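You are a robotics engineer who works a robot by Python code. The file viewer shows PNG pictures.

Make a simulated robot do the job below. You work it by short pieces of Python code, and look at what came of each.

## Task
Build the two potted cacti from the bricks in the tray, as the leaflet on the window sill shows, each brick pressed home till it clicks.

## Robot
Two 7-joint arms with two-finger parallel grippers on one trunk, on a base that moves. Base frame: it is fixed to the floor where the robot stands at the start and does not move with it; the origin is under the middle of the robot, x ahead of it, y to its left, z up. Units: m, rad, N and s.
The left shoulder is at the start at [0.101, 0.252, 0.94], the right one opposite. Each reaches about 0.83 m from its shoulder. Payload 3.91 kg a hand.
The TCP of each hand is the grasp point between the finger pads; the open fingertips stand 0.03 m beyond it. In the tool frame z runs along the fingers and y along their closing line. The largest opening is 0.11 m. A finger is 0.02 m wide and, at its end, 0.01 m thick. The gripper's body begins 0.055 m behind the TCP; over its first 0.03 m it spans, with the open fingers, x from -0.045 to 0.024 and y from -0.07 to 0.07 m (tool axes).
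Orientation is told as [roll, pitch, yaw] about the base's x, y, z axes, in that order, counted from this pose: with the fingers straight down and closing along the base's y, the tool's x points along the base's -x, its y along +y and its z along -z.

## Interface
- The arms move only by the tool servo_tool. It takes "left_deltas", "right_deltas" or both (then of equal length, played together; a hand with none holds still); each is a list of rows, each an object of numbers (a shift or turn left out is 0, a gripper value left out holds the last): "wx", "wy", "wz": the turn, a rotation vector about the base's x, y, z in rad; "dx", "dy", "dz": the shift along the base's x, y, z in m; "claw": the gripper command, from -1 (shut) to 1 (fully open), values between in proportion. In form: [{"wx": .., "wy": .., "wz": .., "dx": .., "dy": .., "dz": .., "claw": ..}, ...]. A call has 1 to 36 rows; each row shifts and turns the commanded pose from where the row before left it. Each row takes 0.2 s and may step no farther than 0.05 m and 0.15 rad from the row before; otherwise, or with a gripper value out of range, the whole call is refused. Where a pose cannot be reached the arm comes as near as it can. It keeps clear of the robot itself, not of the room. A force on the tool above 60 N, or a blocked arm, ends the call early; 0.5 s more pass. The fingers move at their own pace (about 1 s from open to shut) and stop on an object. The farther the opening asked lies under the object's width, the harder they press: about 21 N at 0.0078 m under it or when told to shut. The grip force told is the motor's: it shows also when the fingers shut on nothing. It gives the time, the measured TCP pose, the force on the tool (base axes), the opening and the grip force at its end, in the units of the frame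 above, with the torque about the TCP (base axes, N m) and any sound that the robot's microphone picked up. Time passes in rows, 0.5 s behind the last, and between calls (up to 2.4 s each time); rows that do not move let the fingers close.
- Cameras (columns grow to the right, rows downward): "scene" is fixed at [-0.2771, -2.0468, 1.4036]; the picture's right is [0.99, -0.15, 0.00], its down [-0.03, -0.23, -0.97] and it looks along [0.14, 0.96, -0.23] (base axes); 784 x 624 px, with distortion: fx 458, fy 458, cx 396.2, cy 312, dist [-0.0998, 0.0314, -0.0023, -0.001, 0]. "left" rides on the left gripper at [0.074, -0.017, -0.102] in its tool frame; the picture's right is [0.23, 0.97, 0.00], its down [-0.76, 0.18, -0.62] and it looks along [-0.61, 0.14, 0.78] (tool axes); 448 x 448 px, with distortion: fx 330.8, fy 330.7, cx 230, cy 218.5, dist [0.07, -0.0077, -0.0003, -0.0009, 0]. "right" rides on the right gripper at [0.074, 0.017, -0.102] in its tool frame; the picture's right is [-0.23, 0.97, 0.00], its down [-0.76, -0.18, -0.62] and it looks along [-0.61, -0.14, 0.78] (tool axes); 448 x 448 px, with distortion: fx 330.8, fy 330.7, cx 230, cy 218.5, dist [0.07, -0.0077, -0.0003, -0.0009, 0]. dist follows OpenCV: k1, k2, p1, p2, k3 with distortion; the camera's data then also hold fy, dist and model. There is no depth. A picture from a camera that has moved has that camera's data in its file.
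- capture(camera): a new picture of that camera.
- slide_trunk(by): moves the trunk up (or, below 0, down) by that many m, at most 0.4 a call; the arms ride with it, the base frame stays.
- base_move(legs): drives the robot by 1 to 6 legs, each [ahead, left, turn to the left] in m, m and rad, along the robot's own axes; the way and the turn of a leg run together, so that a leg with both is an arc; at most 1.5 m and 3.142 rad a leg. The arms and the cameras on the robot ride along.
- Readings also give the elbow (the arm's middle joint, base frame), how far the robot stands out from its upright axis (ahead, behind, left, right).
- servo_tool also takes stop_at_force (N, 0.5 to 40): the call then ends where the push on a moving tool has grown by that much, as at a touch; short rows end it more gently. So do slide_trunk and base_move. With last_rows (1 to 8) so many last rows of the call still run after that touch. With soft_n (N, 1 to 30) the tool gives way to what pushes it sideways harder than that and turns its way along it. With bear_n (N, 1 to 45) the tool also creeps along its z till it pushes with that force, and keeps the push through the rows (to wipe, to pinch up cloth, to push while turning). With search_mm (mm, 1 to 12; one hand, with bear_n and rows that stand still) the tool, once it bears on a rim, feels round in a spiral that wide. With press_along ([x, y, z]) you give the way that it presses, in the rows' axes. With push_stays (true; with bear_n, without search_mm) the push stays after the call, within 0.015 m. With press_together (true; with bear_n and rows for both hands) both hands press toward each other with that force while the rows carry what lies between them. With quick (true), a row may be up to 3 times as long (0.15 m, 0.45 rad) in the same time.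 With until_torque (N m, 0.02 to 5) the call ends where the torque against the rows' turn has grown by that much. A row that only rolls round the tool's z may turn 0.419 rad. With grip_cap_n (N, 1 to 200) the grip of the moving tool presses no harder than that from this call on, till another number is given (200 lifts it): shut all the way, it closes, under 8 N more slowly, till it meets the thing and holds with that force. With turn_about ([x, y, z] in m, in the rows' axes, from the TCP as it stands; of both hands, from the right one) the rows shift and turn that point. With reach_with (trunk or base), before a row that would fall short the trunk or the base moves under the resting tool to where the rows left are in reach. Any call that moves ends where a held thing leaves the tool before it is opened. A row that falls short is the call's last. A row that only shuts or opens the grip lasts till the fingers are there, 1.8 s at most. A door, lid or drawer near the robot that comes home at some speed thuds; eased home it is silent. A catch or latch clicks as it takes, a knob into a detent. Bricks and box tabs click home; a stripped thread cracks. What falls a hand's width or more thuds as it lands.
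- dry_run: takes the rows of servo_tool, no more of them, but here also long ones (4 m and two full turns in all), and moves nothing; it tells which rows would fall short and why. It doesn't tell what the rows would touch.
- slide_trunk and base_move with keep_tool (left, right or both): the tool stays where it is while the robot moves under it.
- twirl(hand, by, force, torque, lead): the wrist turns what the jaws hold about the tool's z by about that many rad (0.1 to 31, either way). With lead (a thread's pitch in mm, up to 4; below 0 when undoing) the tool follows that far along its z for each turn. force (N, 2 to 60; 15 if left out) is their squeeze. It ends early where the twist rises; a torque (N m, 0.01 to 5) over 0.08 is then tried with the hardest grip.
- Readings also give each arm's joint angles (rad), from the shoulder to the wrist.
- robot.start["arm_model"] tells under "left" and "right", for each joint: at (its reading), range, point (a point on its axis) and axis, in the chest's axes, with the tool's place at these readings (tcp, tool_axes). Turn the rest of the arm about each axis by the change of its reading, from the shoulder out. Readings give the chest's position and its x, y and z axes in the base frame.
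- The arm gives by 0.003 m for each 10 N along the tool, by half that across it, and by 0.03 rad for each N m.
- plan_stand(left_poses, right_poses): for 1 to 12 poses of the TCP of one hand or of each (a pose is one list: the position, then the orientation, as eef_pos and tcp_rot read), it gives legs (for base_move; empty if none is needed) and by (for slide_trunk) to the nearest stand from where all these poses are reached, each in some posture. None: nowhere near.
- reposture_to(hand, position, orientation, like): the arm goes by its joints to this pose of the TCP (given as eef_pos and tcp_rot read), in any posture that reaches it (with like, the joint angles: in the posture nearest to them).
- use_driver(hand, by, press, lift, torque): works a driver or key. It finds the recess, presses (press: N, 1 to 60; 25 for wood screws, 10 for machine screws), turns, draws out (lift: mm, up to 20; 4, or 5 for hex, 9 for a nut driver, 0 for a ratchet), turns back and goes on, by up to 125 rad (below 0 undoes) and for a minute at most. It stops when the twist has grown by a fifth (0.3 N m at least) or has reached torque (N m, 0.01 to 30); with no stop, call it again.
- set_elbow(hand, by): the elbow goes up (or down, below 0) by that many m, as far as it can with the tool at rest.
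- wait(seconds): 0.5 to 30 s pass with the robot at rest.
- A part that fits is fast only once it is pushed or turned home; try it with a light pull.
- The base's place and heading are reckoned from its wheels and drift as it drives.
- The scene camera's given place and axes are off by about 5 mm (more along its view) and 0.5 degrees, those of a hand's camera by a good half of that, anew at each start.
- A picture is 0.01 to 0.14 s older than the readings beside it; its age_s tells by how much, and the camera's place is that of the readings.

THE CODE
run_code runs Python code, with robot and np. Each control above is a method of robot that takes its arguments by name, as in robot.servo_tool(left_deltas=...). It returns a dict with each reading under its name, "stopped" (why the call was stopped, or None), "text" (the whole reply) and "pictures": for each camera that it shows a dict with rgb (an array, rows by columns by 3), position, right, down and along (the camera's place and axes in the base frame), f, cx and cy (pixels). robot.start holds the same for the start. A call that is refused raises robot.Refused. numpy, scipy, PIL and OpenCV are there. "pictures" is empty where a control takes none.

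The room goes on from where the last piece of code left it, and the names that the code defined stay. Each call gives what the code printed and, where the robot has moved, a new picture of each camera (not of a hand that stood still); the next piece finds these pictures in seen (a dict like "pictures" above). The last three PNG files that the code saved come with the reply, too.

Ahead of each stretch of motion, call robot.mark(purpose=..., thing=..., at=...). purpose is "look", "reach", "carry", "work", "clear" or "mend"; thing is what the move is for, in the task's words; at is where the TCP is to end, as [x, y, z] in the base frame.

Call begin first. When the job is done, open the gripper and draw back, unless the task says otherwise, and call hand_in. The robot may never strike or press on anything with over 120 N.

Request:
begin()

```text
The code runs in /workdir/runs/start0.
clock: 0.0
left_eef_pos: [0.4136, 0.1253, 1.0969]
left_tcp_rot: [0.0, 0.0, -0.001]
left_contact_force: [0.2, 0.5, -0.9]
left_ft_torque: [0.01, 0.02, 0.01]
left_width: 0.1102
left_grasp_force: 0.1
left_joint angles: [2.937, 0.494, -1.36, 1.625, 2.269, -2.011, 1.361]
left_elbow: [0.339, 0.3825, 1.136]
right_eef_pos: [0.4133, -0.2784, 1.1089]
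right_tcp_rot: [0.0, 0.0, -0.001]
right_contact_force: [-0.3, -0.8, 0.6]
right_ft_torque: [0.0, 0.03, 0.0]
right_width: 0.1101
right_grasp_force: 0.1
right_joint angles: [0.496, 2.457, 0.782, 1.662, 2.513, -1.81, 0.667]
right_elbow: [0.1725, -0.4467, 1.2031]
trunk travel left (down, up): [-0.2, 0.315]
robot x, y, heading: [-0.0015, 0.0031, 0.001]
stands out: [0.465, 0.324, 0.455, 0.527]
chest position: [0.0844, 0.001, 0.9528]
chest axes: [[0.7772, 0.0, -0.6293], [0.0, 1.0, 0.0], [0.6293, 0.0, 0.7772]]
at 0 s; pictures: scene, right, left
```

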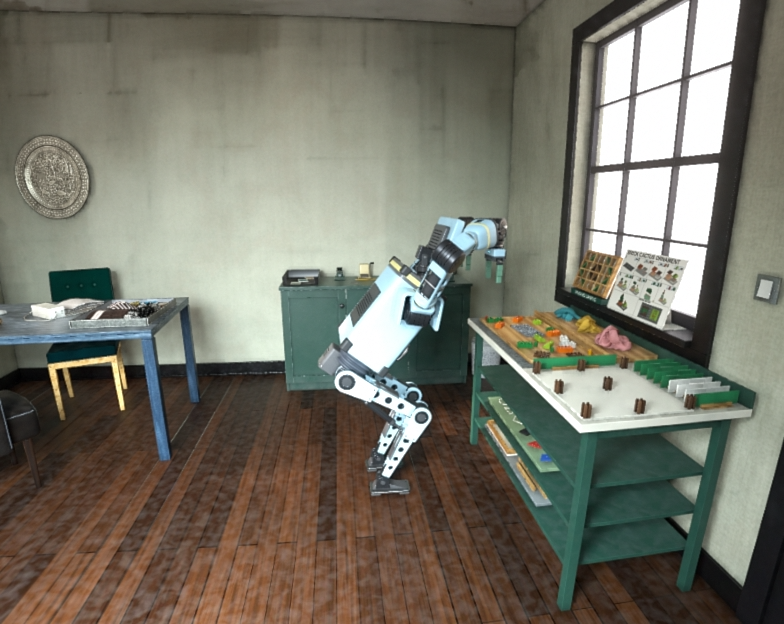

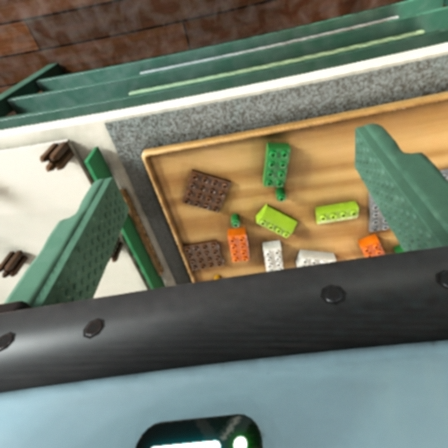

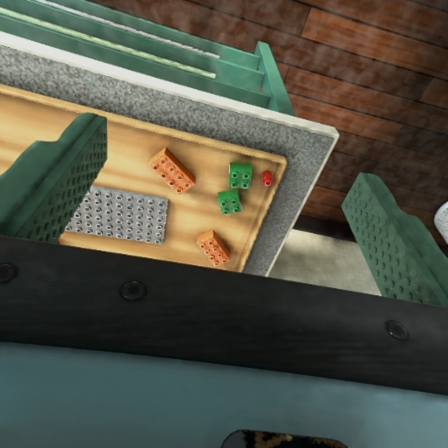

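```python
import numpy as np, cv2
from PIL import Image
s=robot.start
print(s.keys())
for k,v in s.items():
    if k not in('pictures','text'): print(k,v)
for c,p in s['pictures'].items():
    print(c,{k:(v if k!='rgb' else v.shape) for k,v in p.items()})
im=s['pictures']['scene']['rgb']
Image.fromarray(im[235:345,560:700]).resize((1260,990),Image.LANCZOS).save('a.png')
Image.fromarray(im[290:440,460:760]).resize((1500,750),Image.LANCZOS).save('b.png')
```

```text
dict_keys(['stopped', 'text', 'clock', 'left_eef_pos', 'left_tcp_rot', 'left_contact_force', 'left_ft_torque', 'left_width', 'left_grasp_force', 'left_joint angles', 'left_elbow', 'right_eef_pos', 'right_tcp_rot', 'right_contact_force', 'right_ft_torque', 'right_width', 'right_grasp_force', 'right_joint angles', 'right_elbow', 'trunk travel left (down, up)', 'robot x, y, heading', 'stands out', 'chest position', 'chest axes', 'pictures', 'arm_model'])
stopped None
clock 0.0
left_eef_pos [0.4136, 0.1253, 1.0969]
left_tcp_rot [0.0, 0.0, -0.001]
left_contact_force [0.2, 0.5, -0.9]
left_ft_torque [0.01, 0.02, 0.01]
left_width 0.1102
left_grasp_force 0.1
left_joint angles [2.937, 0.494, -1.36, 1.625, 2.269, -2.011, 1.361]
left_elbow [0.339, 0.3825, 1.136]
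right_eef_pos [0.4133, -0.2784, 1.1089]
right_tcp_rot [0.0, 0.0, -0.001]
right_contact_force [-0.3, -0.8, 0.6]
right_ft_torque [0.0, 0.03, 0.0]
right_width 0.1101
right_grasp_force 0.1
right_joint angles [0.496, 2.457, 0.782, 1.662, 2.513, -1.81, 0.667]
right_elbow [0.1725, -0.4467, 1.2031]
trunk travel left (down, up) [-0.2, 0.315]
robot x, y, heading [-0.0015, 0.0031, 0.001]
stands out [0.465, 0.324, 0.455, 0.527]
chest position [0.0844, 0.001, 0.9528]
chest axes [[0.7772, 0.0, -0.6293], [0.0, 1.0, 0.0], [0.6293, 0.0, 0.7772]]
arm_model {'left': {'at': [2.93756, 0.49393, -1.35926, 1.6242, 2.2684, -2.0101, 1.36118], 'range': [[-1.15192, 2.96706], [-0.40143, 2.56563], [-2.56563, 2.56563], [0.03491, 2.51327], [-2.86234, 2.86234], [-2.00713, 2.00713], [-3.00197, 3.00197]], 'point': [[0.02, 0.182, 0.0], [0.02, 0.252, 0.0], [0.0378, 0.2993, 0.0861], [0.076, 0.3839, 0.3018], [0.0693, 0.3098, 0.3727], [0.044, 0.1249, 0.4666], [0.0786, 0.1249, 0.4239]], 'axis': [[0.0, -1.0, 0.0], [-0.9792, 0.0, 0.2027], [-0.1785, -0.4741, -0.8622], [0.9776, -0.1849, -0.1007], [0.121, 0.8849, -0.4497], [-0.76, -0.2088, -0.6154], [-0.6294, 0.0004, 0.7771]], 'slides': [False, False, False, False, False, False, False], 'tcp': [0.1636, 0.1248, 0.319], 'tool_axes': [[-0.7771, -0.0007, -0.6294], [-0.0003, 1.0, -0.0008], [0.6294, -0.0004, -0.7771]]}, 'right': {'at': [0.49498, 2.45742, 0.78191, 1.66086, 2.51345, -1.80991, 0.66654], 'range': [[-1.15192, 2.96706], [-0.40143, 2.56563], [-2.56563, 2.56563], [0.03491, 2.51327], [-2.86234, 2.86234], [-2.00713, 2.00713], [-3.00197, 3.00197]], 'point': [[0.02, -0.182, 0.0], [0.02, -0.252, 0.0], [-0.0168, -0.3151, 0.0681], [-0.0901, -0.446, 0.2488], [-0.0563, -0.4043, 0.3365], [0.0365, -0.2788, 0.4753], [0.0711, -0.2789, 0.4326]], 'axis': [[0.0, -1.0, 0.0], [-0.88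, 0.0, -0.475], [-0.3681, -0.632, 0.6819], [-0.8331, 0.5499, 0.06], [0.4443, 0.6007, 0.6647], [0.4804, -0.786, 0.3891], [0.6294, 0.0, -0.7771]], 'slides': [False, False, False, False, False, False, False], 'tcp': [0.1561, -0.2789, 0.3277], 'tool_axes': [[-0.7771, 0.0001, -0.6294], [0.0001, 1.0, 0.0], [0.6294, 0.0, -0.7771]]}}
scene {'position': array([-0.2771, -2.0468,  1.4036]), 'right': array([ 0.9889, -0.1484,  0.    ]), 'down': array([-0.0348, -0.2322, -0.9721]), 'along': array([ 0.1443,  0.9613, -0.2348]), 'f': 458.0, 'cx': 396.2, 'cy': 312.0, 'fy': 458.0, 'dist': array([-0.0998,  0.0314, -0.0023, -0.001 ,  0.    ]), 'model': 'radial', 'age_s': 0.05, 'rgb': (624, 784, 3)}
right {'position': array([ 0.3416, -0.2627,  1.2127]), 'right': array([2.267e-01, 9.739e-01, 1.000e-04]), 'down': array([ 0.7623, -0.1774,  0.6223]), 'along': array([ 0.6062, -0.141 , -0.7828]), 'f': 330.8, 'cx': 230.0, 'cy': 218.5, 'fy': 330.7, 'dist': array([ 0.07  , -0.0077, -0.0003, -0.0009,  0.    ]), 'model': 'radial', 'age_s': 0.03, 'rgb': (448, 448, 3)}
left {'position': array([0.3405, 0.1085, 1.1995]), 'right': array([-2.285e-01,  9.736e-01, -4.000e-04]), 'down': array([0.7612, 0.1789, 0.6233]), 'along': array([ 0.6069,  0.1421, -0.7819]), 'f': 330.8, 'cx': 230.0, 'cy': 218.5, 'fy': 330.7, 'dist': array([ 0.07  , -0.0077, -0.0003, -0.0009,  0.    ]), 'model': 'radial', 'age_s': 0.054, 'rgb': (448, 448, 3)}
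at 0 s; pictures: a.png, b.png
```

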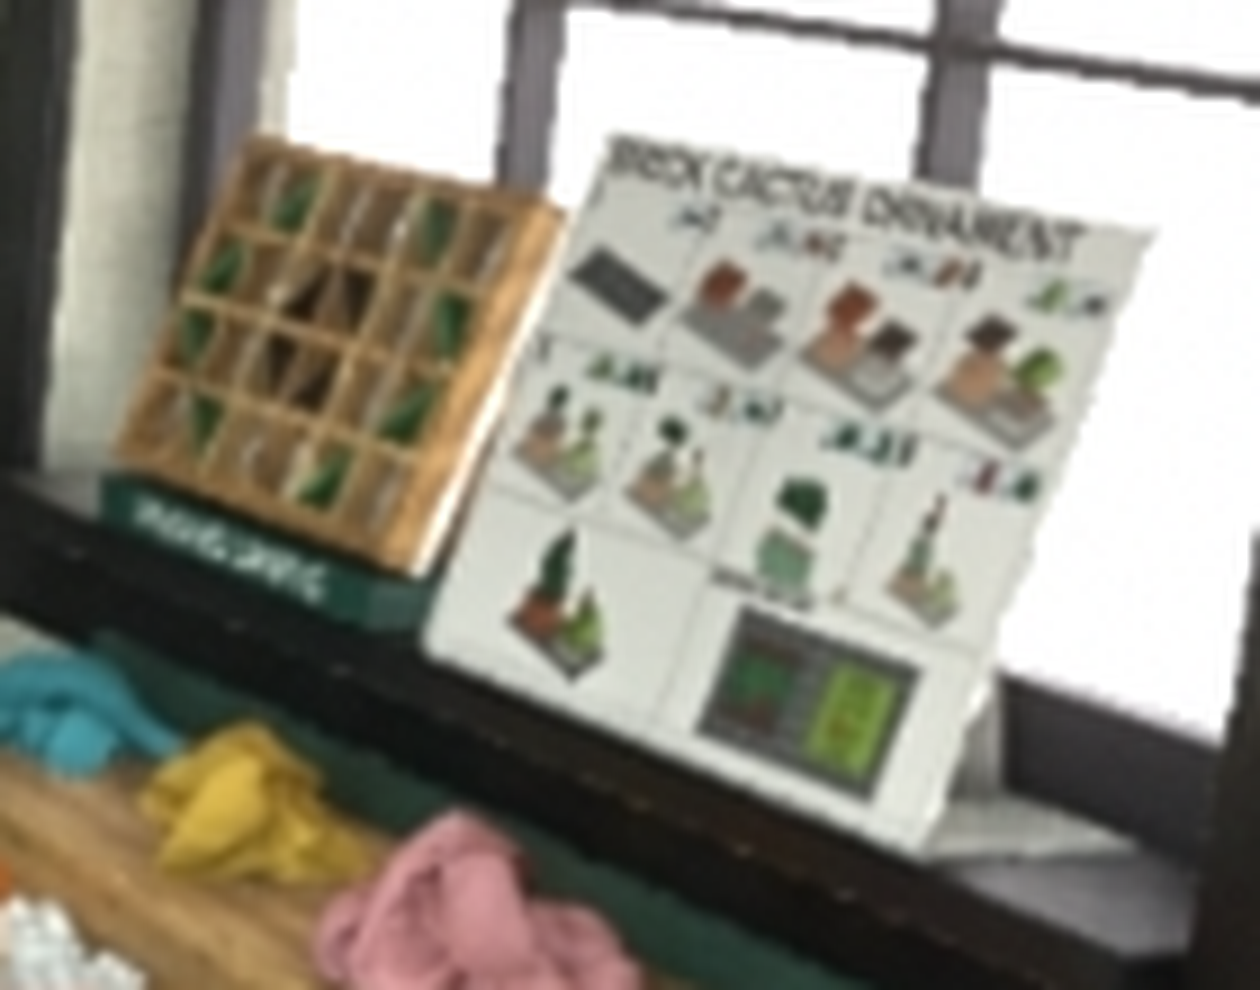

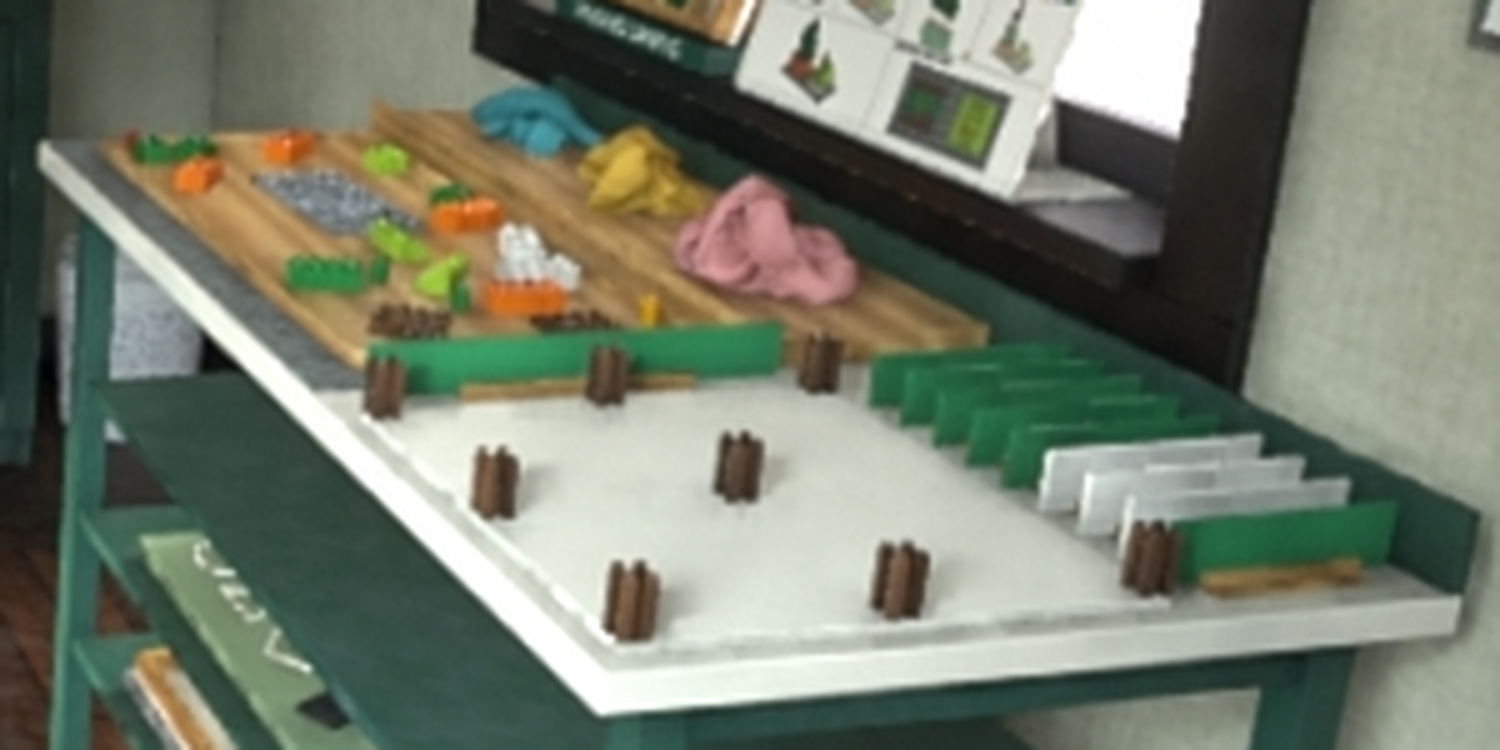

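```python
from scipy.spatial.transform import Rotation as Rot
def K_of(p): return np.array([[p['f'],0,p['cx']],[0,p.get('fy',p['f']),p['cy']],[0,0,1.]])
def Rc(p):
    R=np.array([p['right'],p['down'],p['along']],float); u,_,vt=np.linalg.svd(R); return u@vt
def ray(p,uv):
    n=cv2.undistortPointsIter(np.array(uv,float).reshape(-1,1,2),K_of(p),np.array(p['dist'],float),None,None,(3,50,1e-10)).reshape(-1,2)
    d=np.c_[n,np.ones(len(n))]@Rc(p)
    return d/np.linalg.norm(d,axis=1,keepdims=True)
def proj(p,X):
    X=np.array(X,float).reshape(-1,3)
    c=(X-p['position'])@Rc(p).T
    x=c[:,0]/c[:,2];y=c[:,1]/c[:,2];k1,k2,p1,p2,k3=p['dist'];r2=x*x+y*y
    g=1+k1*r2+k2*r2*r2+k3*r2**3
    xd=x*g+2*p1*x*y+p2*(r2+2*x*x); yd=y*g+p1*(r2+2*y*y)+2*p2*x*y
    return np.c_[p['f']*xd+p['cx'],p.get('fy',p['f'])*yd+p['cy']]
def onz(p,uv,z):
    d=ray(p,uv); t=(z-p['position'][2])/d[:,2]; return p['position']+d*t[:,None]
def onx(p,uv,x):
    d=ray(p,uv); t=(x-p['position'][0])/d[:,0]; return p['position']+d*t[:,None]
def tri(obs):
    A=np.zeros((3,3));b=np.zeros(3)
    for p,uv in obs:
        d=ray(p,uv)[0];M=np.eye(3)-np.outer(d,d);A+=M;b+=M@p['position']
    X=np.linalg.solve(A,b)
    return X,[np.round(proj(p,X)[0]-uv,1) for p,uv in obs]
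P0=s['pictures']
S,L0,R0=P0['scene'],P0['left'],P0['right']
np.set_printoptions(precision=4,suppress=True,linewidth=160)
print('table corner',tri([(S,(468.3,318.6)),(L0,(338,129))]))
print('tray corner',tri([(S,(533,362)),(R0,(144,152))]))
print('green 2x4',tri([(S,(525,342.5)),(R0,(277,163))]))
print('orange',tri([(S,(500,323)),(L0,(173,170))]))
for z in (0.76,0.78,0.8):
    print(z,onz(S,[(468.3,318.6),(580,424),(751,409)],z))
for x in (0.85,0.9,0.95,1.0,1.05):
    print(x,onx(S,[(628,250),(688,261),(663,330),(607,307)],x))
Image.fromarray(L0['rgb']).resize((1344,1344),Image.LANCZOS).save('a.png')
Image.fromarray(R0['rgb']).resize((1344,1344),Image.LANCZOS).save('b.png')
```

```text
table corner (array([0.479 , 0.289 , 0.7825]), [array([ 1.1, -0.2]), array([ 2.8, -4.4])])
tray corner (array([ 0.5244, -0.4297,  0.7837]), [array([ 1. , -0.4]), array([-0., -3.])])
green 2x4 (array([ 0.5687, -0.2494,  0.8083]), [array([ 1.1, -0.5]), array([ 0.2, -3.9])])
orange (array([0.5785, 0.086 , 0.8068]), [array([ 0.4, -0.2]), array([ 0.6, -1.6])])
0.76 [[ 0.4985  0.3697  0.76  ]
 [ 0.4518 -0.9148  0.76  ]
 [ 1.0676 -0.9351  0.76  ]]
0.78 [[ 0.4744  0.2946  0.78  ]
 [ 0.4291 -0.95    0.78  ]
 [ 1.0258 -0.9696  0.78  ]]
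0.8 [[ 0.4503  0.2195  0.8   ]
 [ 0.4065 -0.9852  0.8   ]
 [ 0.984  -1.0042  0.8   ]]
0.85 [[ 0.85   -0.4907  1.2333]
 [ 0.85   -0.8012  1.2312]
 [ 0.85   -0.7326  0.9842]
 [ 0.85   -0.3952  0.9889]]
0.9 [[ 0.9    -0.4217  1.2258]
 [ 0.9    -0.7459  1.2235]
 [ 0.9    -0.6743  0.9655]
 [ 0.9    -0.3219  0.9705]]
0.95 [[ 0.95   -0.3527  1.2182]
 [ 0.95   -0.6907  1.2159]
 [ 0.95   -0.616   0.9469]
 [ 0.95   -0.2486  0.9521]]
1.0 [[ 1.     -0.2836  1.2107]
 [ 1.     -0.6354  1.2082]
 [ 1.     -0.5577  0.9283]
 [ 1.     -0.1754  0.9337]]
1.05 [[ 1.05   -0.2146  1.2031]
 [ 1.05   -0.5802  1.2006]
 [ 1.05   -0.4994  0.9097]
 [ 1.05   -0.1021  0.9153]]
at 0 s; pictures: a.png, b.png
```

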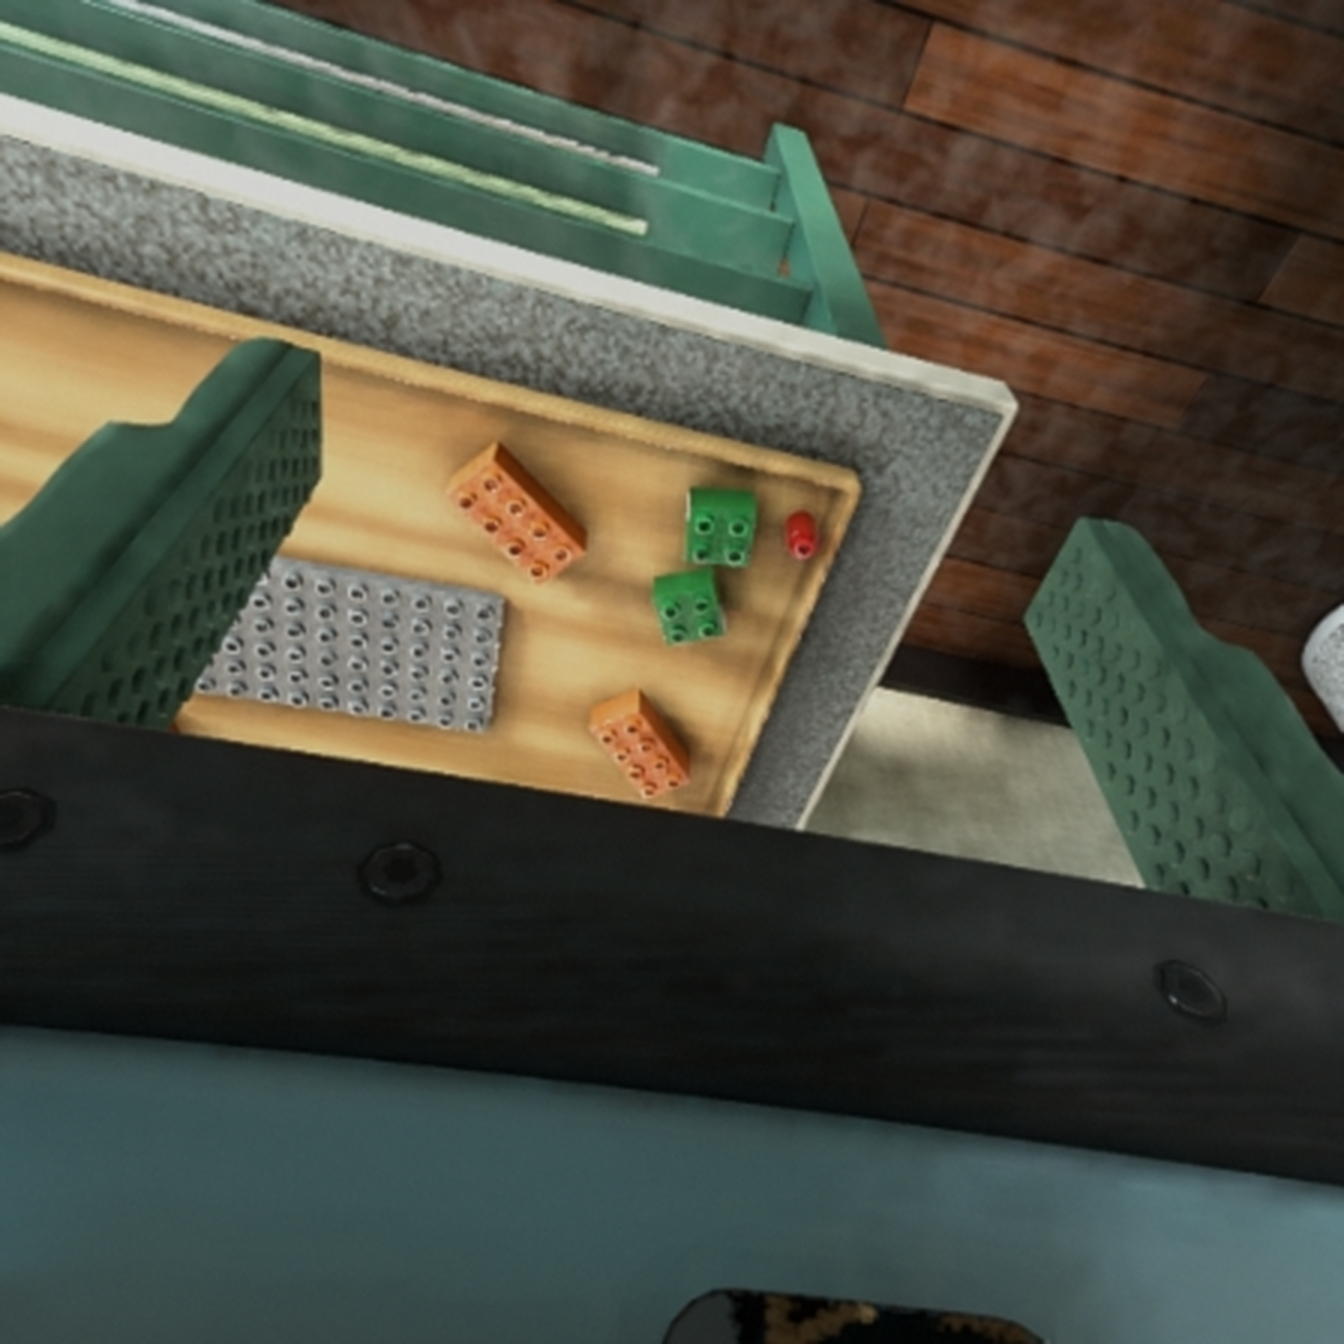

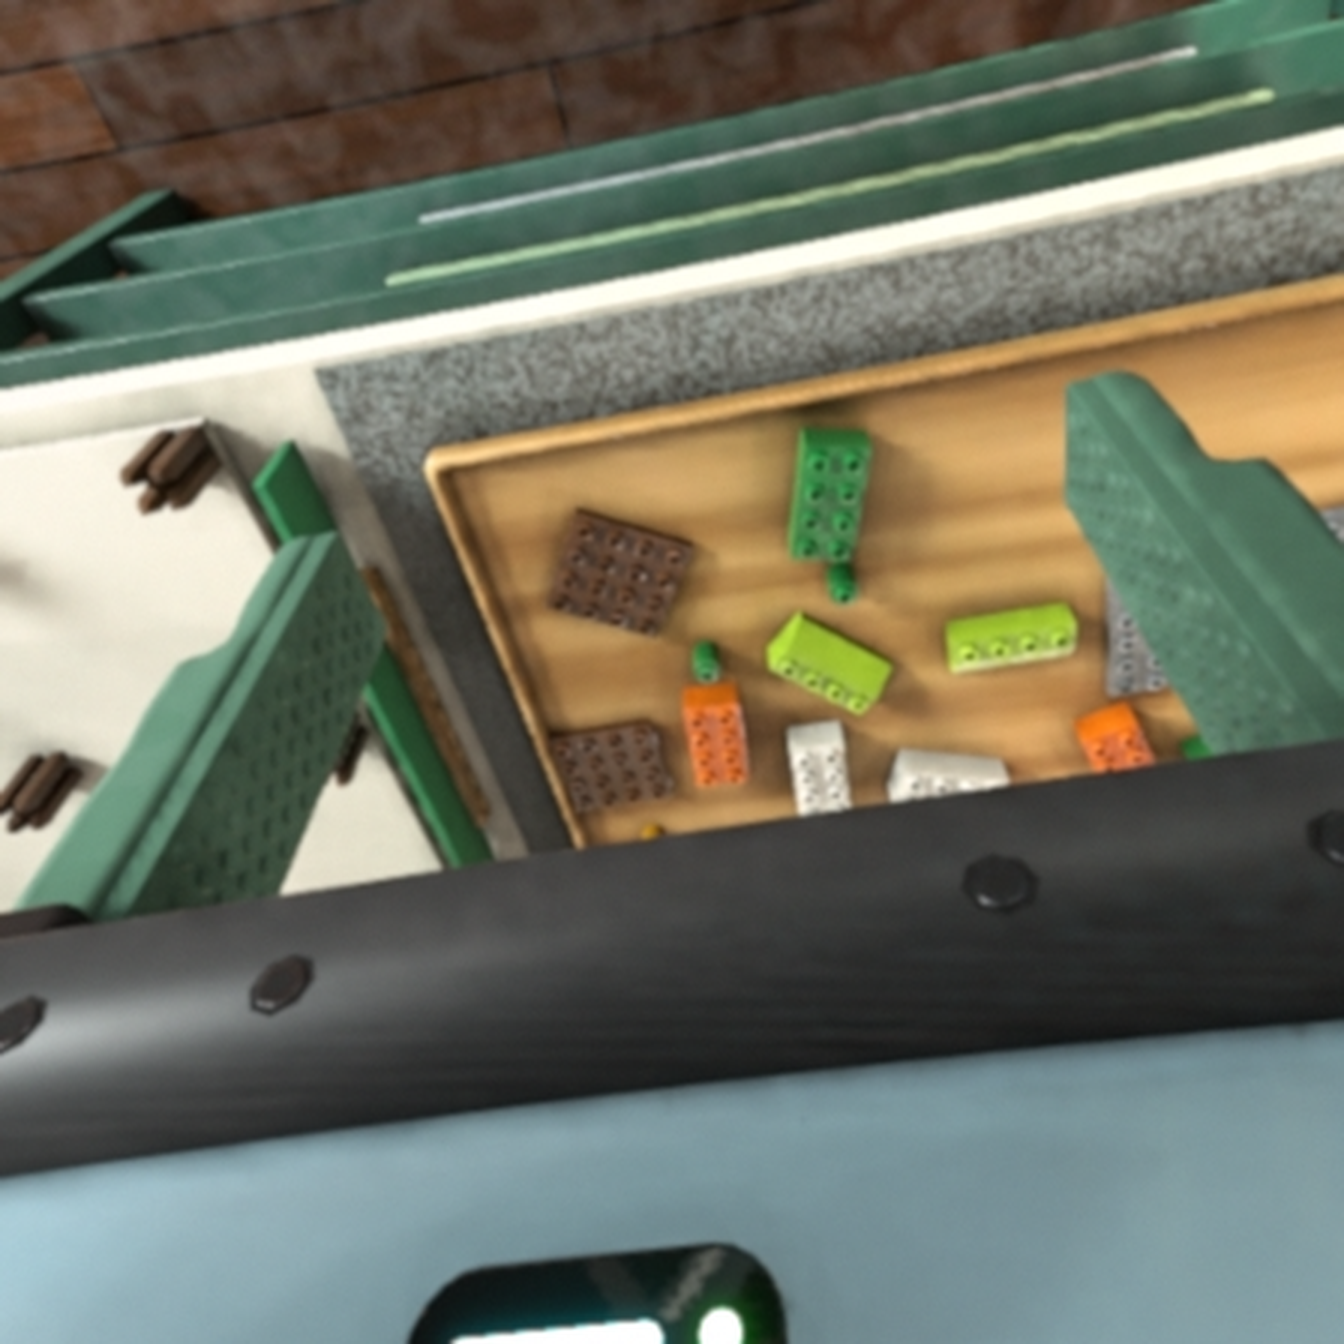

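```python
R00=np.diag([-1.,1,-1])
def Rt(rpy): return Rot.from_euler('xyz',rpy).as_matrix()@R00
def rpy_of(R): return Rot.from_matrix(R@R00).as_euler('xyz')
def Rz(a): return Rot.from_euler('z',a).as_matrix()
def Ry(a): return Rot.from_euler('y',a).as_matrix()
def Rx(a): return Rot.from_euler('x',a).as_matrix()
ST={k:v for k,v in s.items() if k!='pictures'}
LOG=[]
def upd(r):
    for k,v in r.items():
        if k!='pictures': ST[k]=v
    LOG.append({k:v for k,v in r.items() if k!='pictures'})
    return r
def pose(h): return np.array(ST[h+'_eef_pos'],float),Rt(ST[h+'_tcp_rot'])
CAMT={}
for h in('left','right'):
    p,R=pose(h); c=P0[h]
    CAMT[h]=(R.T@(c['position']-p),Rc(c)@R)
    print(h,CAMT[h])
def camat(h,p,R):
    t,M=CAMT[h]; c={k:v for k,v in P0[h].items() if k!='rgb'}
    c['position']=p+R@t; W=M@R.T; c['right'],c['down'],c['along']=W
    return c
def path_rows(p0,R0_,wps,vmax=0.04,wmax=0.12,claw=None,ease=True):
    """wps: list of (p,R); smooth polyline w/ easing"""
    Ps=[np.array(p0,float)]+[np.array(w[0],float) for w in wps]; Rs=[R0_]+[w[1] for w in wps]
    seg=[max(np.linalg.norm(Ps[i+1]-Ps[i])/vmax,Rot.from_matrix(Rs[i+1]@Rs[i].T).magnitude()/wmax,1e-6) for i in range(len(wps))]
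    T=sum(seg); cum=np.r_[0,np.cumsum(seg)]
    n=int(np.ceil(T))+(2 if ease and T>1.5 else 0); n=max(n,1)
    w=np.ones(n)
    if ease and n>=4: w[0]=w[-1]=0.35; w[1]=w[-2]=0.75
    u=np.r_[0,np.cumsum(w)]/w.sum()*T
    out=[]
    for t in u:
        i=min(np.searchsorted(cum,t,side='right')-1,len(seg)-1); f=(t-cum[i])/seg[i]
        out.append((Ps[i]+f*(Ps[i+1]-Ps[i]),Rot.from_rotvec(f*Rot.from_matrix(Rs[i+1]@Rs[i].T).as_rotvec()).as_matrix()@Rs[i]))
    rows=[]
    for a,b in zip(out[:-1],out[1:]):
        d=b[0]-a[0]; w_=Rot.from_matrix(b[1]@a[1].T).as_rotvec()
        r=dict(dx=float(d[0]),dy=float(d[1]),dz=float(d[2]),wx=float(w_[0]),wy=float(w_[1]),wz=float(w_[2]))
        if claw is not None: r['claw']=float(claw)
        rows.append(r)
    return rows
def show(r,h):
    print(h,'t',r['clock'],'pos',r[h+'_eef_pos'],'rot',r[h+'_tcp_rot'],'F',r[h+'_contact_force'],'T',r[h+'_ft_torque'],'w',r[h+'_width'],'g',r[h+'_grasp_force'],'q',r[h+'_joint angles'],'stop',r['stopped'])
def lookpose(h,target,dist,pitch,yaw,uv):
    spin=0.229 if h=='right' else -0.229
    R=Rz(yaw)@Ry(-pitch)@Rz(spin)@R00
    c=camat(h,np.zeros(3),R); d=ray(c,uv)[0]
    p=np.array(target)-dist*d-c['position']
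    return p,R
p,R=lookpose('right',[1.08,-0.33,1.05],0.36,np.radians(50),0,(228,125))
print(p,rpy_of(R))
rows=path_rows(*pose('right'),[(p,R)])
print(len(rows)); r=robot.dry_run(right_deltas=rows); print(r['text'])
```

```text
left (array([ 0.0731, -0.0169, -0.1026]), array([[ 0.2295,  0.9733,  0.0004],
       [-0.761 ,  0.1797, -0.6233],
       [-0.6068,  0.1427,  0.782 ]]))
right (array([ 0.0717,  0.0156, -0.1038]), array([[-0.2257,  0.9742, -0.0001],
       [-0.7625, -0.1767, -0.6223],
       [-0.6063, -0.1404,  0.7827]]))
[ 0.8628 -0.3271  1.146 ] [-0.2642 -0.8421  0.3479]
14
right hand would fall short: row 8, 9, 10, 11, 12, 13, 14 (row 8: joint 2 at its end (1 is at the shoulder); short by 0.03 m and 0.052 rad; no clear posture reaches the last pose from here; it does with the base 0.1 m ahead and 0.0 to the left and the trunk moved by 0.15; with reach_with the robot looks for a place from which the rows are in reach)
at 0 s; pictures: scene
```

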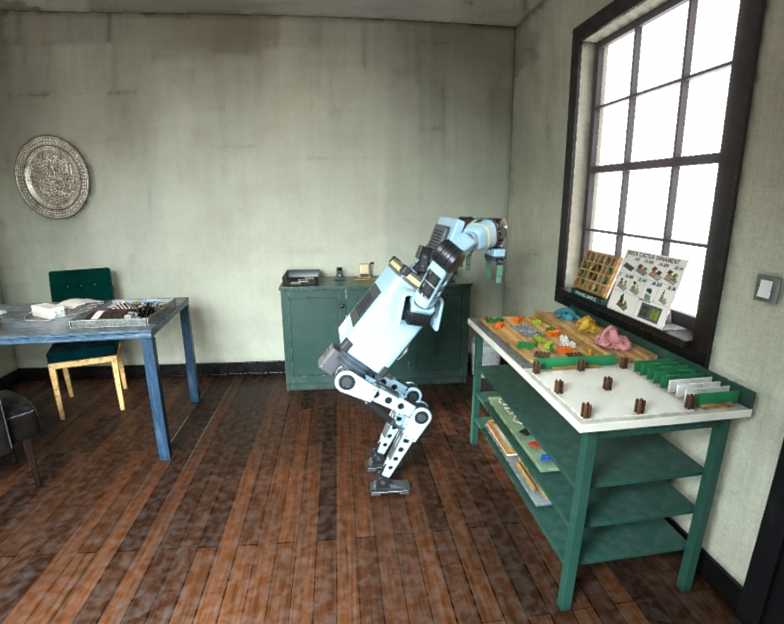

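```python
AM=s['arm_model']
def fk(h,q,chest=None,full=False):
    m=AM[h]; R=np.eye(3); t=np.zeros(3); pts=[];axs=[]
    for i in range(7):
        a=np.array(m['axis'][i]);a=a/np.linalg.norm(a); p=np.array(m['point'][i])
        pts.append(R@p+t); axs.append(R@a)
        Ri=Rot.from_rotvec(a*(q[i]-m['at'][i])).as_matrix()
        t=R@(p-Ri@p)+t; R=R@Ri
    P=R@np.array(m['tcp'])+t; A=np.array(m['tool_axes']).T; u,_,vt=np.linalg.svd(A); T=R@(u@vt)
    cp,cA=chest if chest is not None else (np.array(ST['chest position']),np.array(ST['chest axes']))
    C=np.array(cA).T
    if full: return cp+C@P,C@T,[cp+C@p for p in pts],[C@a for a in axs]
    return cp+C@P,C@T
for h in('left','right'):
    P,T,pts,axs=fk(h,ST[h+'_joint angles'],full=True); print(h,P,rpy_of(T)); print(np.array(pts))
def ony(p,uv,y):
    d=ray(p,uv); t=(y-p['position'][1])/d[:,1]; return p['position']+d*t[:,None]
print('knee',ony(S,[(432,418),(440,325),(410,490),(405,360)],-0.13))
zt=0.788
print('plate',onz(L0,np.array([(503,597),(490,730),(200,692)])/3,zt+0.005),onz(R0,np.array([(1112,695)])/3,zt+0.005))
for n,uv in dict(o1=(515,520),g1=(720,540),g2=(692,620),red=(802,548),o2=(645,755),trayc=(857,480)).items(): print(n,onz(L0,np.array([uv])/3,zt+0.02))
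for n,uv in dict(b1=(620,578),b2=(617,768),g=(828,505),c1=(843,592),c2=(706,672),l1=(820,688),l2=(1015,648),o=(718,750),w=(820,775),y=(652,835)).items(): print(n,onz(R0,np.array([uv])/3,zt+0.02))
for n,uv in dict(o2=(518,318.5),lime=(537,321),g=(550,328),o=(553,331.5),w=(564,337),y=(590,350),trayfar=(535,316),trayfar2=(605,354)).items(): print(n,onz(S,[uv],zt+0.02))
```

```text
left [0.4122 0.126  1.0973] [0.0014 0.0013 0.0002]
[[0.0999 0.183  0.9402]
 [0.0999 0.253  0.9402]
 [0.168  0.3003 0.9959]
 [0.3335 0.3849 1.1394]
 [0.373  0.3108 1.1986]
 [0.4124 0.1258 1.2873]
 [0.4124 0.1259 1.2323]]
right [ 0.4116 -0.278   1.1093] [-0.0007 -0.0008 -0.    ]
[[ 0.0999 -0.181   0.9402]
 [ 0.0999 -0.251   0.9402]
 [ 0.1141 -0.3141  1.0163]
 [ 0.1707 -0.4451  1.2029]
 [ 0.2521 -0.4033  1.2498]
 [ 0.4114 -0.2777  1.2993]
 [ 0.4115 -0.2779  1.2443]]
knee [[ 0.1812 -0.13    0.4157]
 [ 0.208  -0.13    0.8687]
 [ 0.0797 -0.13    0.0308]
 [ 0.0506 -0.13    0.7123]]
plate [[ 0.641   0.083   0.793 ]
 [ 0.7329  0.0864  0.793 ]
 [ 0.7396 -0.0649  0.793 ]] [[ 0.7466 -0.1179  0.793 ]]
o1 [[0.586  0.0845 0.808 ]]
g1 [[0.5749 0.1776 0.808 ]]
g2 [[0.6225 0.1755 0.808 ]]
red [[0.5704 0.2156 0.808 ]]
o2 [[0.7179 0.1716 0.808 ]]
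trayc [[0.5312 0.2287 0.808 ]]
b1 [[ 0.6   -0.358  0.808]]
b2 [[ 0.7256 -0.3949  0.808 ]]
g [[ 0.5826 -0.253   0.808 ]]
c1 [[ 0.6331 -0.2527  0.808 ]]
c2 [[ 0.6678 -0.3299  0.808 ]]
l1 [[ 0.6924 -0.273   0.808 ]]
l2 [[ 0.6881 -0.1716  0.808 ]]
o [[ 0.7248 -0.3357  0.808 ]]
w [[ 0.7575 -0.2827  0.808 ]]
y [[ 0.7854 -0.3896  0.808 ]]
o2 [[0.7015 0.1507 0.808 ]]
lime [[0.7787 0.0858 0.808 ]]
g [[ 0.7825 -0.0516  0.808 ]]
o [[ 0.7675 -0.112   0.808 ]]
w [[ 0.7744 -0.2057  0.808 ]]
y [[ 0.789  -0.4006  0.808 ]]
trayfar [[0.8152 0.1876 0.808 ]]
trayfar2 [[ 0.8219 -0.4594  0.808 ]]
at 0 s; pictures: none, as the robot has not moved
```

```python
robot.mark(purpose='reach',thing='bricks in the tray',at=[0.613,-0.328,1.109])
r=upd(robot.slide_trunk(by=0.18,keep_tool='both')); print(r['text'])
print('knee',ony(robot.capture(camera='scene')['pictures']['scene'],[(432,418)],-0.13))
```

```text
clock: 3.3
left_eef_pos: [0.4148, 0.1248, 1.0972]
left_tcp_rot: [0.0, 0.0, -0.001]
left_contact_force: [-0.2, -0.1, 0.1]
left_ft_torque: [0.03, -0.01, 0.01]
left_width: 0.1102
left_grasp_force: 0.1
left_joint angles: [2.531, 0.609, -1.571, 1.96, 2.023, -1.667, 1.374]
left_elbow: [0.3266, 0.4172, 1.2414]
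right_eef_pos: [0.4121, -0.2785, 1.1081]
right_tcp_rot: [-0.002, 0.002, -0.001]
right_contact_force: [-0.2, -0.2, 0.9]
right_ft_torque: [0.03, -0.02, 0.0]
right_width: 0.1101
right_grasp_force: 0.1
right_joint angles: [0.157, 2.375, 0.6, 2.021, 2.3, -1.358, 0.754]
right_elbow: [0.1751, -0.471, 1.3493]
trunk travel left (down, up): [-0.38, 0.135]
robot x, y, heading: [-0.0015, 0.0031, 0.001]
stands out: [0.466, 0.298, 0.479, 0.551]
chest position: [0.0508, -0.0001, 1.1259]
chest axes: [[0.8779, 0.0, -0.4788], [0.0, 1.0, 0.0], [0.4788, 0.0, 0.8779]]
knee [[ 0.1812 -0.13    0.4157]]
at 3 s; pictures: scene
```

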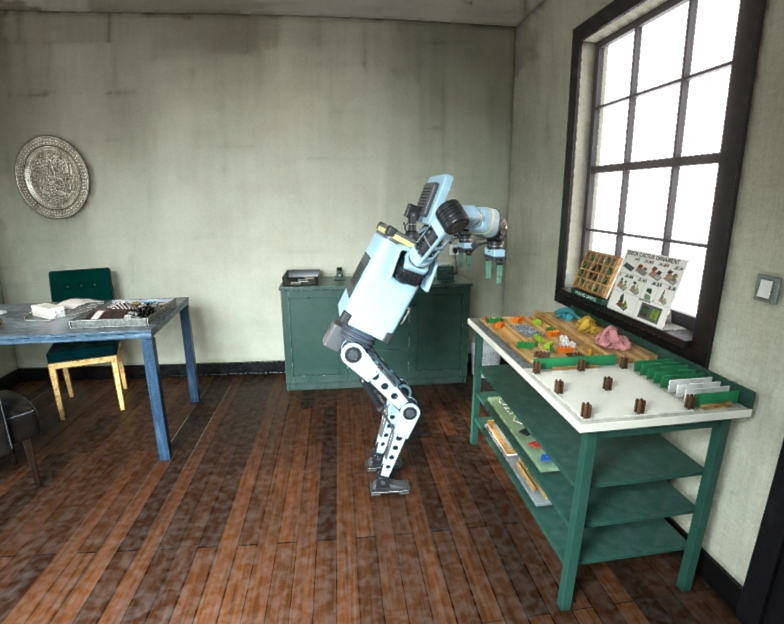

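```python
robot.mark(purpose='reach',thing='bricks in the tray',at=[0.632,-0.328,1.108])
r=upd(robot.base_move(legs=[[0.22,-0.05,0]])); print(r['text'])
def cap(h):
    r=robot.capture(camera=h); p=r['pictures'][h]
    return p
def big(p,name,box=None,k=3):
    im=p['rgb']
    if box is not None: im=im[box[1]:box[3],box[0]:box[2]]
    Image.fromarray(im).resize((im.shape[1]*k,im.shape[0]*k),Image.LANCZOS).save(name)
VIEWS={}
def keep(name,h):
    p=cap(h); p['hand']=h; p['tcp']=pose(h); p['q']=ST[h+'_joint angles']; VIEWS[name]=p; return p
L1=keep('L1','left'); R1=keep('R1','right')
big(L1,'a.png',(0,0,448,310)); big(R1,'b.png',(0,0,448,310))
```

```text
clock: 5.3
left_eef_pos: [0.6411, 0.0734, 1.0966]
left_tcp_rot: [0.0, 0.002, -0.004]
left_contact_force: [0.3, -0.4, 0.1]
left_ft_torque: [-0.01, 0.02, -0.01]
left_width: 0.1102
left_grasp_force: 0.0
left_joint angles: [2.532, 0.611, -1.571, 1.963, 2.023, -1.667, 1.375]
left_elbow: [0.5538, 0.3679, 1.2458]
right_eef_pos: [0.6394, -0.3291, 1.1096]
right_tcp_rot: [0.0, -0.001, -0.004]
right_contact_force: [-0.2, -0.7, -0.4]
right_ft_torque: [-0.03, 0.0, -0.01]
right_width: 0.1101
right_grasp_force: 0.0
right_joint angles: [0.159, 2.375, 0.6, 2.021, 2.302, -1.358, 0.752]
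right_elbow: [0.4007, -0.5206, 1.3424]
trunk travel left (down, up): [-0.379, 0.135]
robot x, y, heading: [0.2243, -0.0473, -0.0]
stands out: [0.466, 0.298, 0.479, 0.551]
chest position: [0.2788, -0.0503, 1.1245]
chest axes: [[0.8775, -0.0036, -0.4795], [0.0042, 1.0, 0.0002], [0.4795, -0.0022, 0.8775]]
at 5 s; pictures: scene, right, left, a.png, b.png
```

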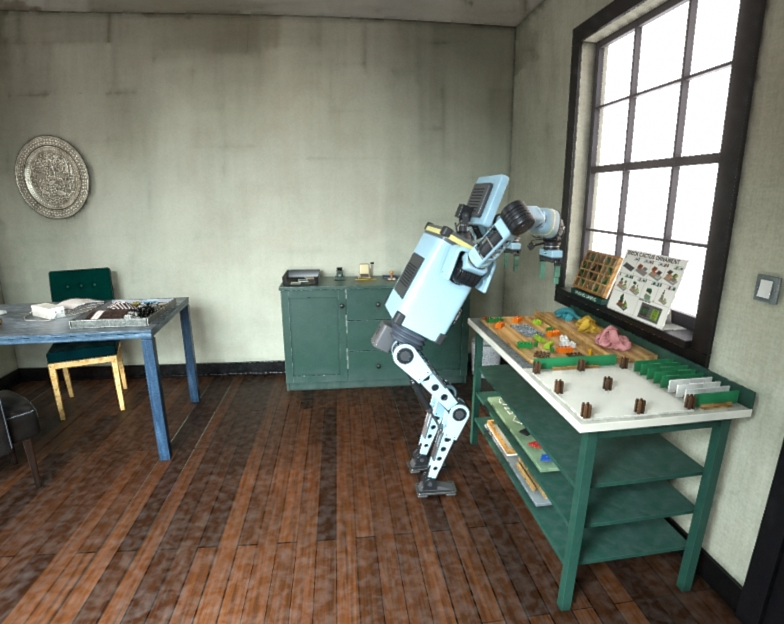

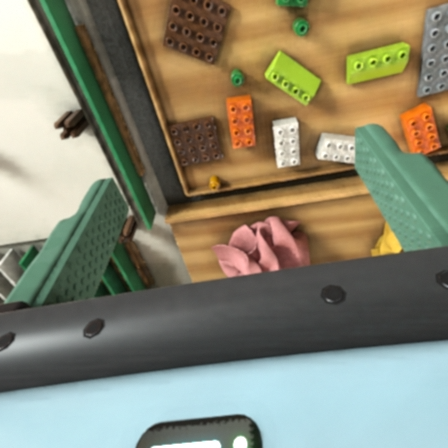

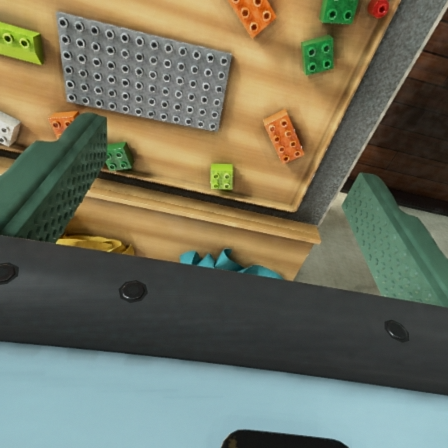

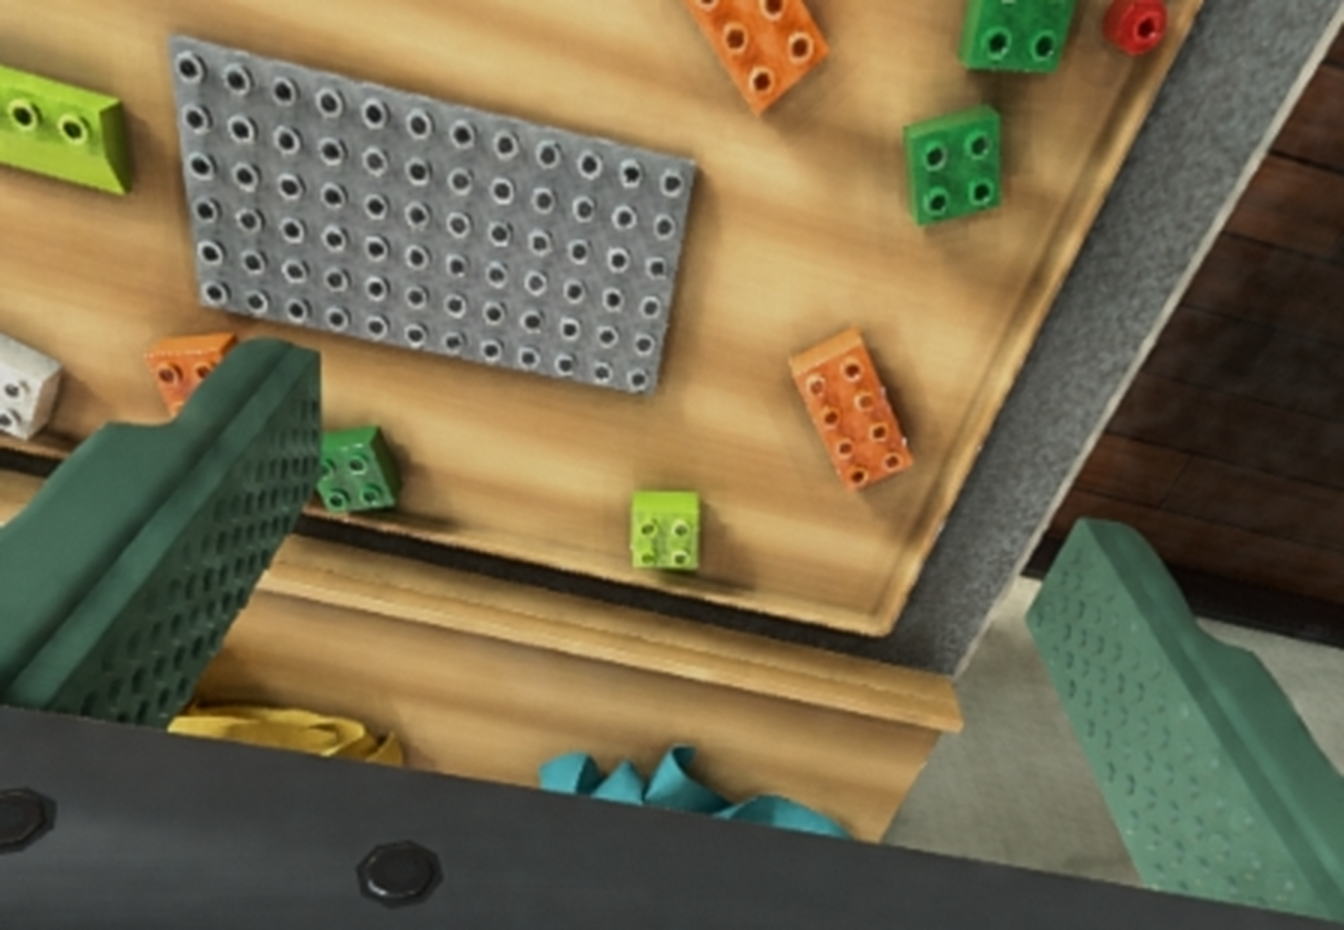

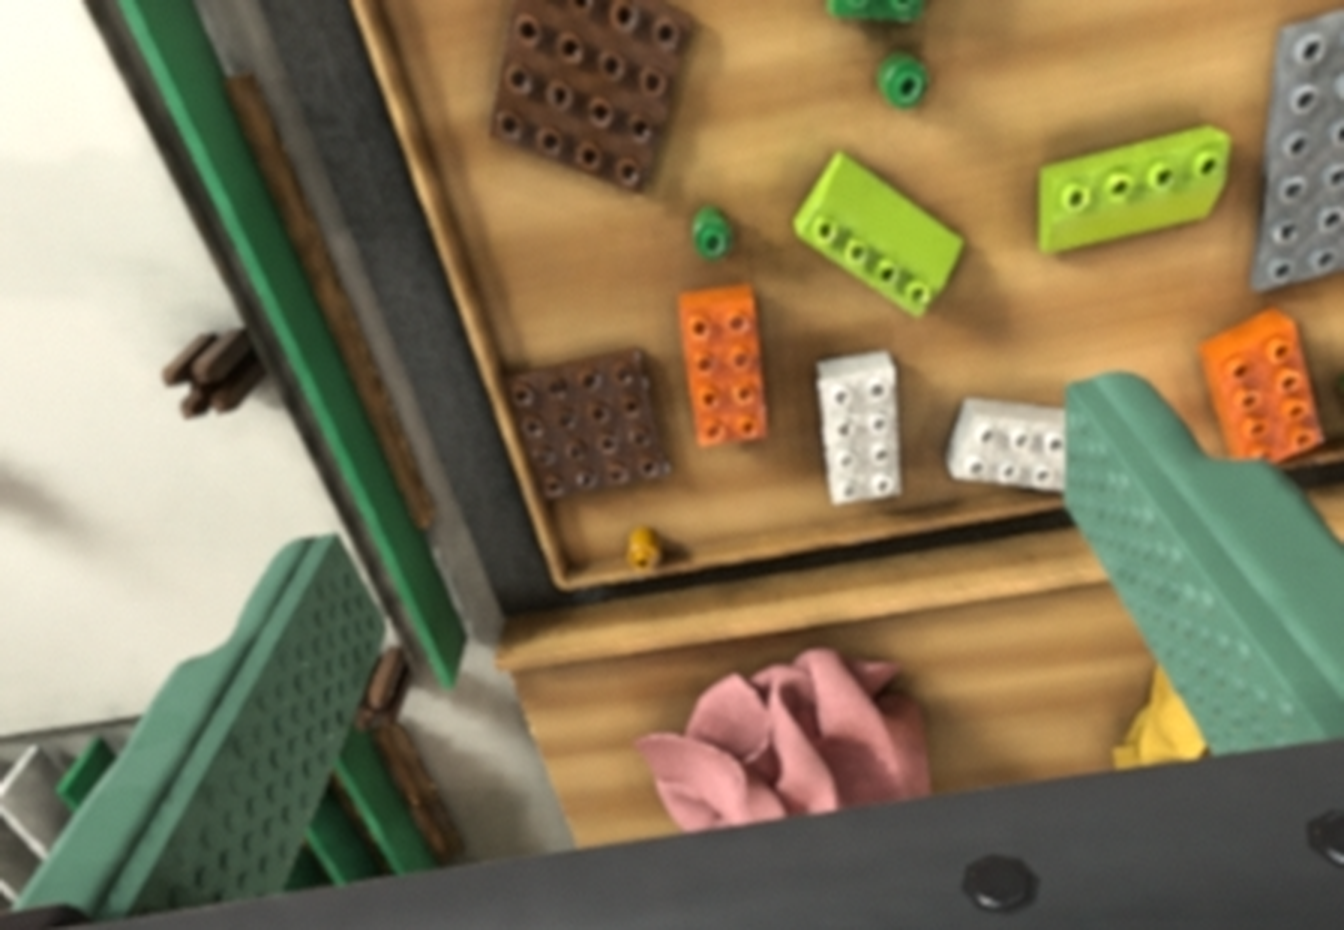

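```python
p,R=lookpose('right',[1.08,-0.33,1.05],0.37,np.radians(50),0,(228,130))
print(p,rpy_of(R))
rows=path_rows(*pose('right'),[(p,R)])
r=robot.dry_run(right_deltas=rows); print(len(rows),r['text'])
if 'short' not in r['text']:
    robot.mark(purpose='look',thing='leaflet on the window sill',at=p.tolist())
    r=upd(robot.servo_tool(right_deltas=rows)); print(r['text'])
    V=keep('leaf1','right')
    Image.fromarray(V['rgb'][:320][::-1,::-1]).resize((1344,960),Image.LANCZOS).save('a.png')
```

```text
[ 0.8518 -0.327   1.1441] [-0.2642 -0.8421  0.3479]
10 every row is in reach
clock: 7.8
left_eef_pos: [0.6408, 0.0736, 1.0971]
left_tcp_rot: [0.0, 0.002, -0.004]
left_contact_force: [0.1, -0.6, -0.8]
left_ft_torque: [-0.04, 0.02, -0.01]
left_width: 0.1102
left_grasp_force: 0.0
left_joint angles: [2.536, 0.609, -1.569, 1.962, 2.026, -1.67, 1.375]
left_elbow: [0.5542, 0.3664, 1.2433]
right_eef_pos: [0.8521, -0.3263, 1.1452]
right_tcp_rot: [-0.261, -0.838, 0.348]
right_contact_force: [0.4, -1.0, 0.3]
right_ft_torque: [0.01, 0.0, 0.0]
right_width: 0.1101
right_grasp_force: 0.1
right_joint angles: [-0.131, 2.396, 0.766, 1.822, 1.408, -0.822, 0.885]
right_elbow: [0.4668, -0.5116, 1.3115]
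right joints allow a turn about the tool's z of: [2.094, -3.84]
trunk travel left (down, up): [-0.379, 0.135]
robot x, y, heading: [0.2247, -0.0474, -0.0]
stands out: [0.664, 0.298, 0.479, 0.543]
chest position: [0.278, -0.0503, 1.1236]
chest axes: [[0.877, -0.0037, -0.4805], [0.0042, 1.0, 0.0], [0.4805, -0.002, 0.877]]
at 8 s; pictures: scene, right, a.png
```

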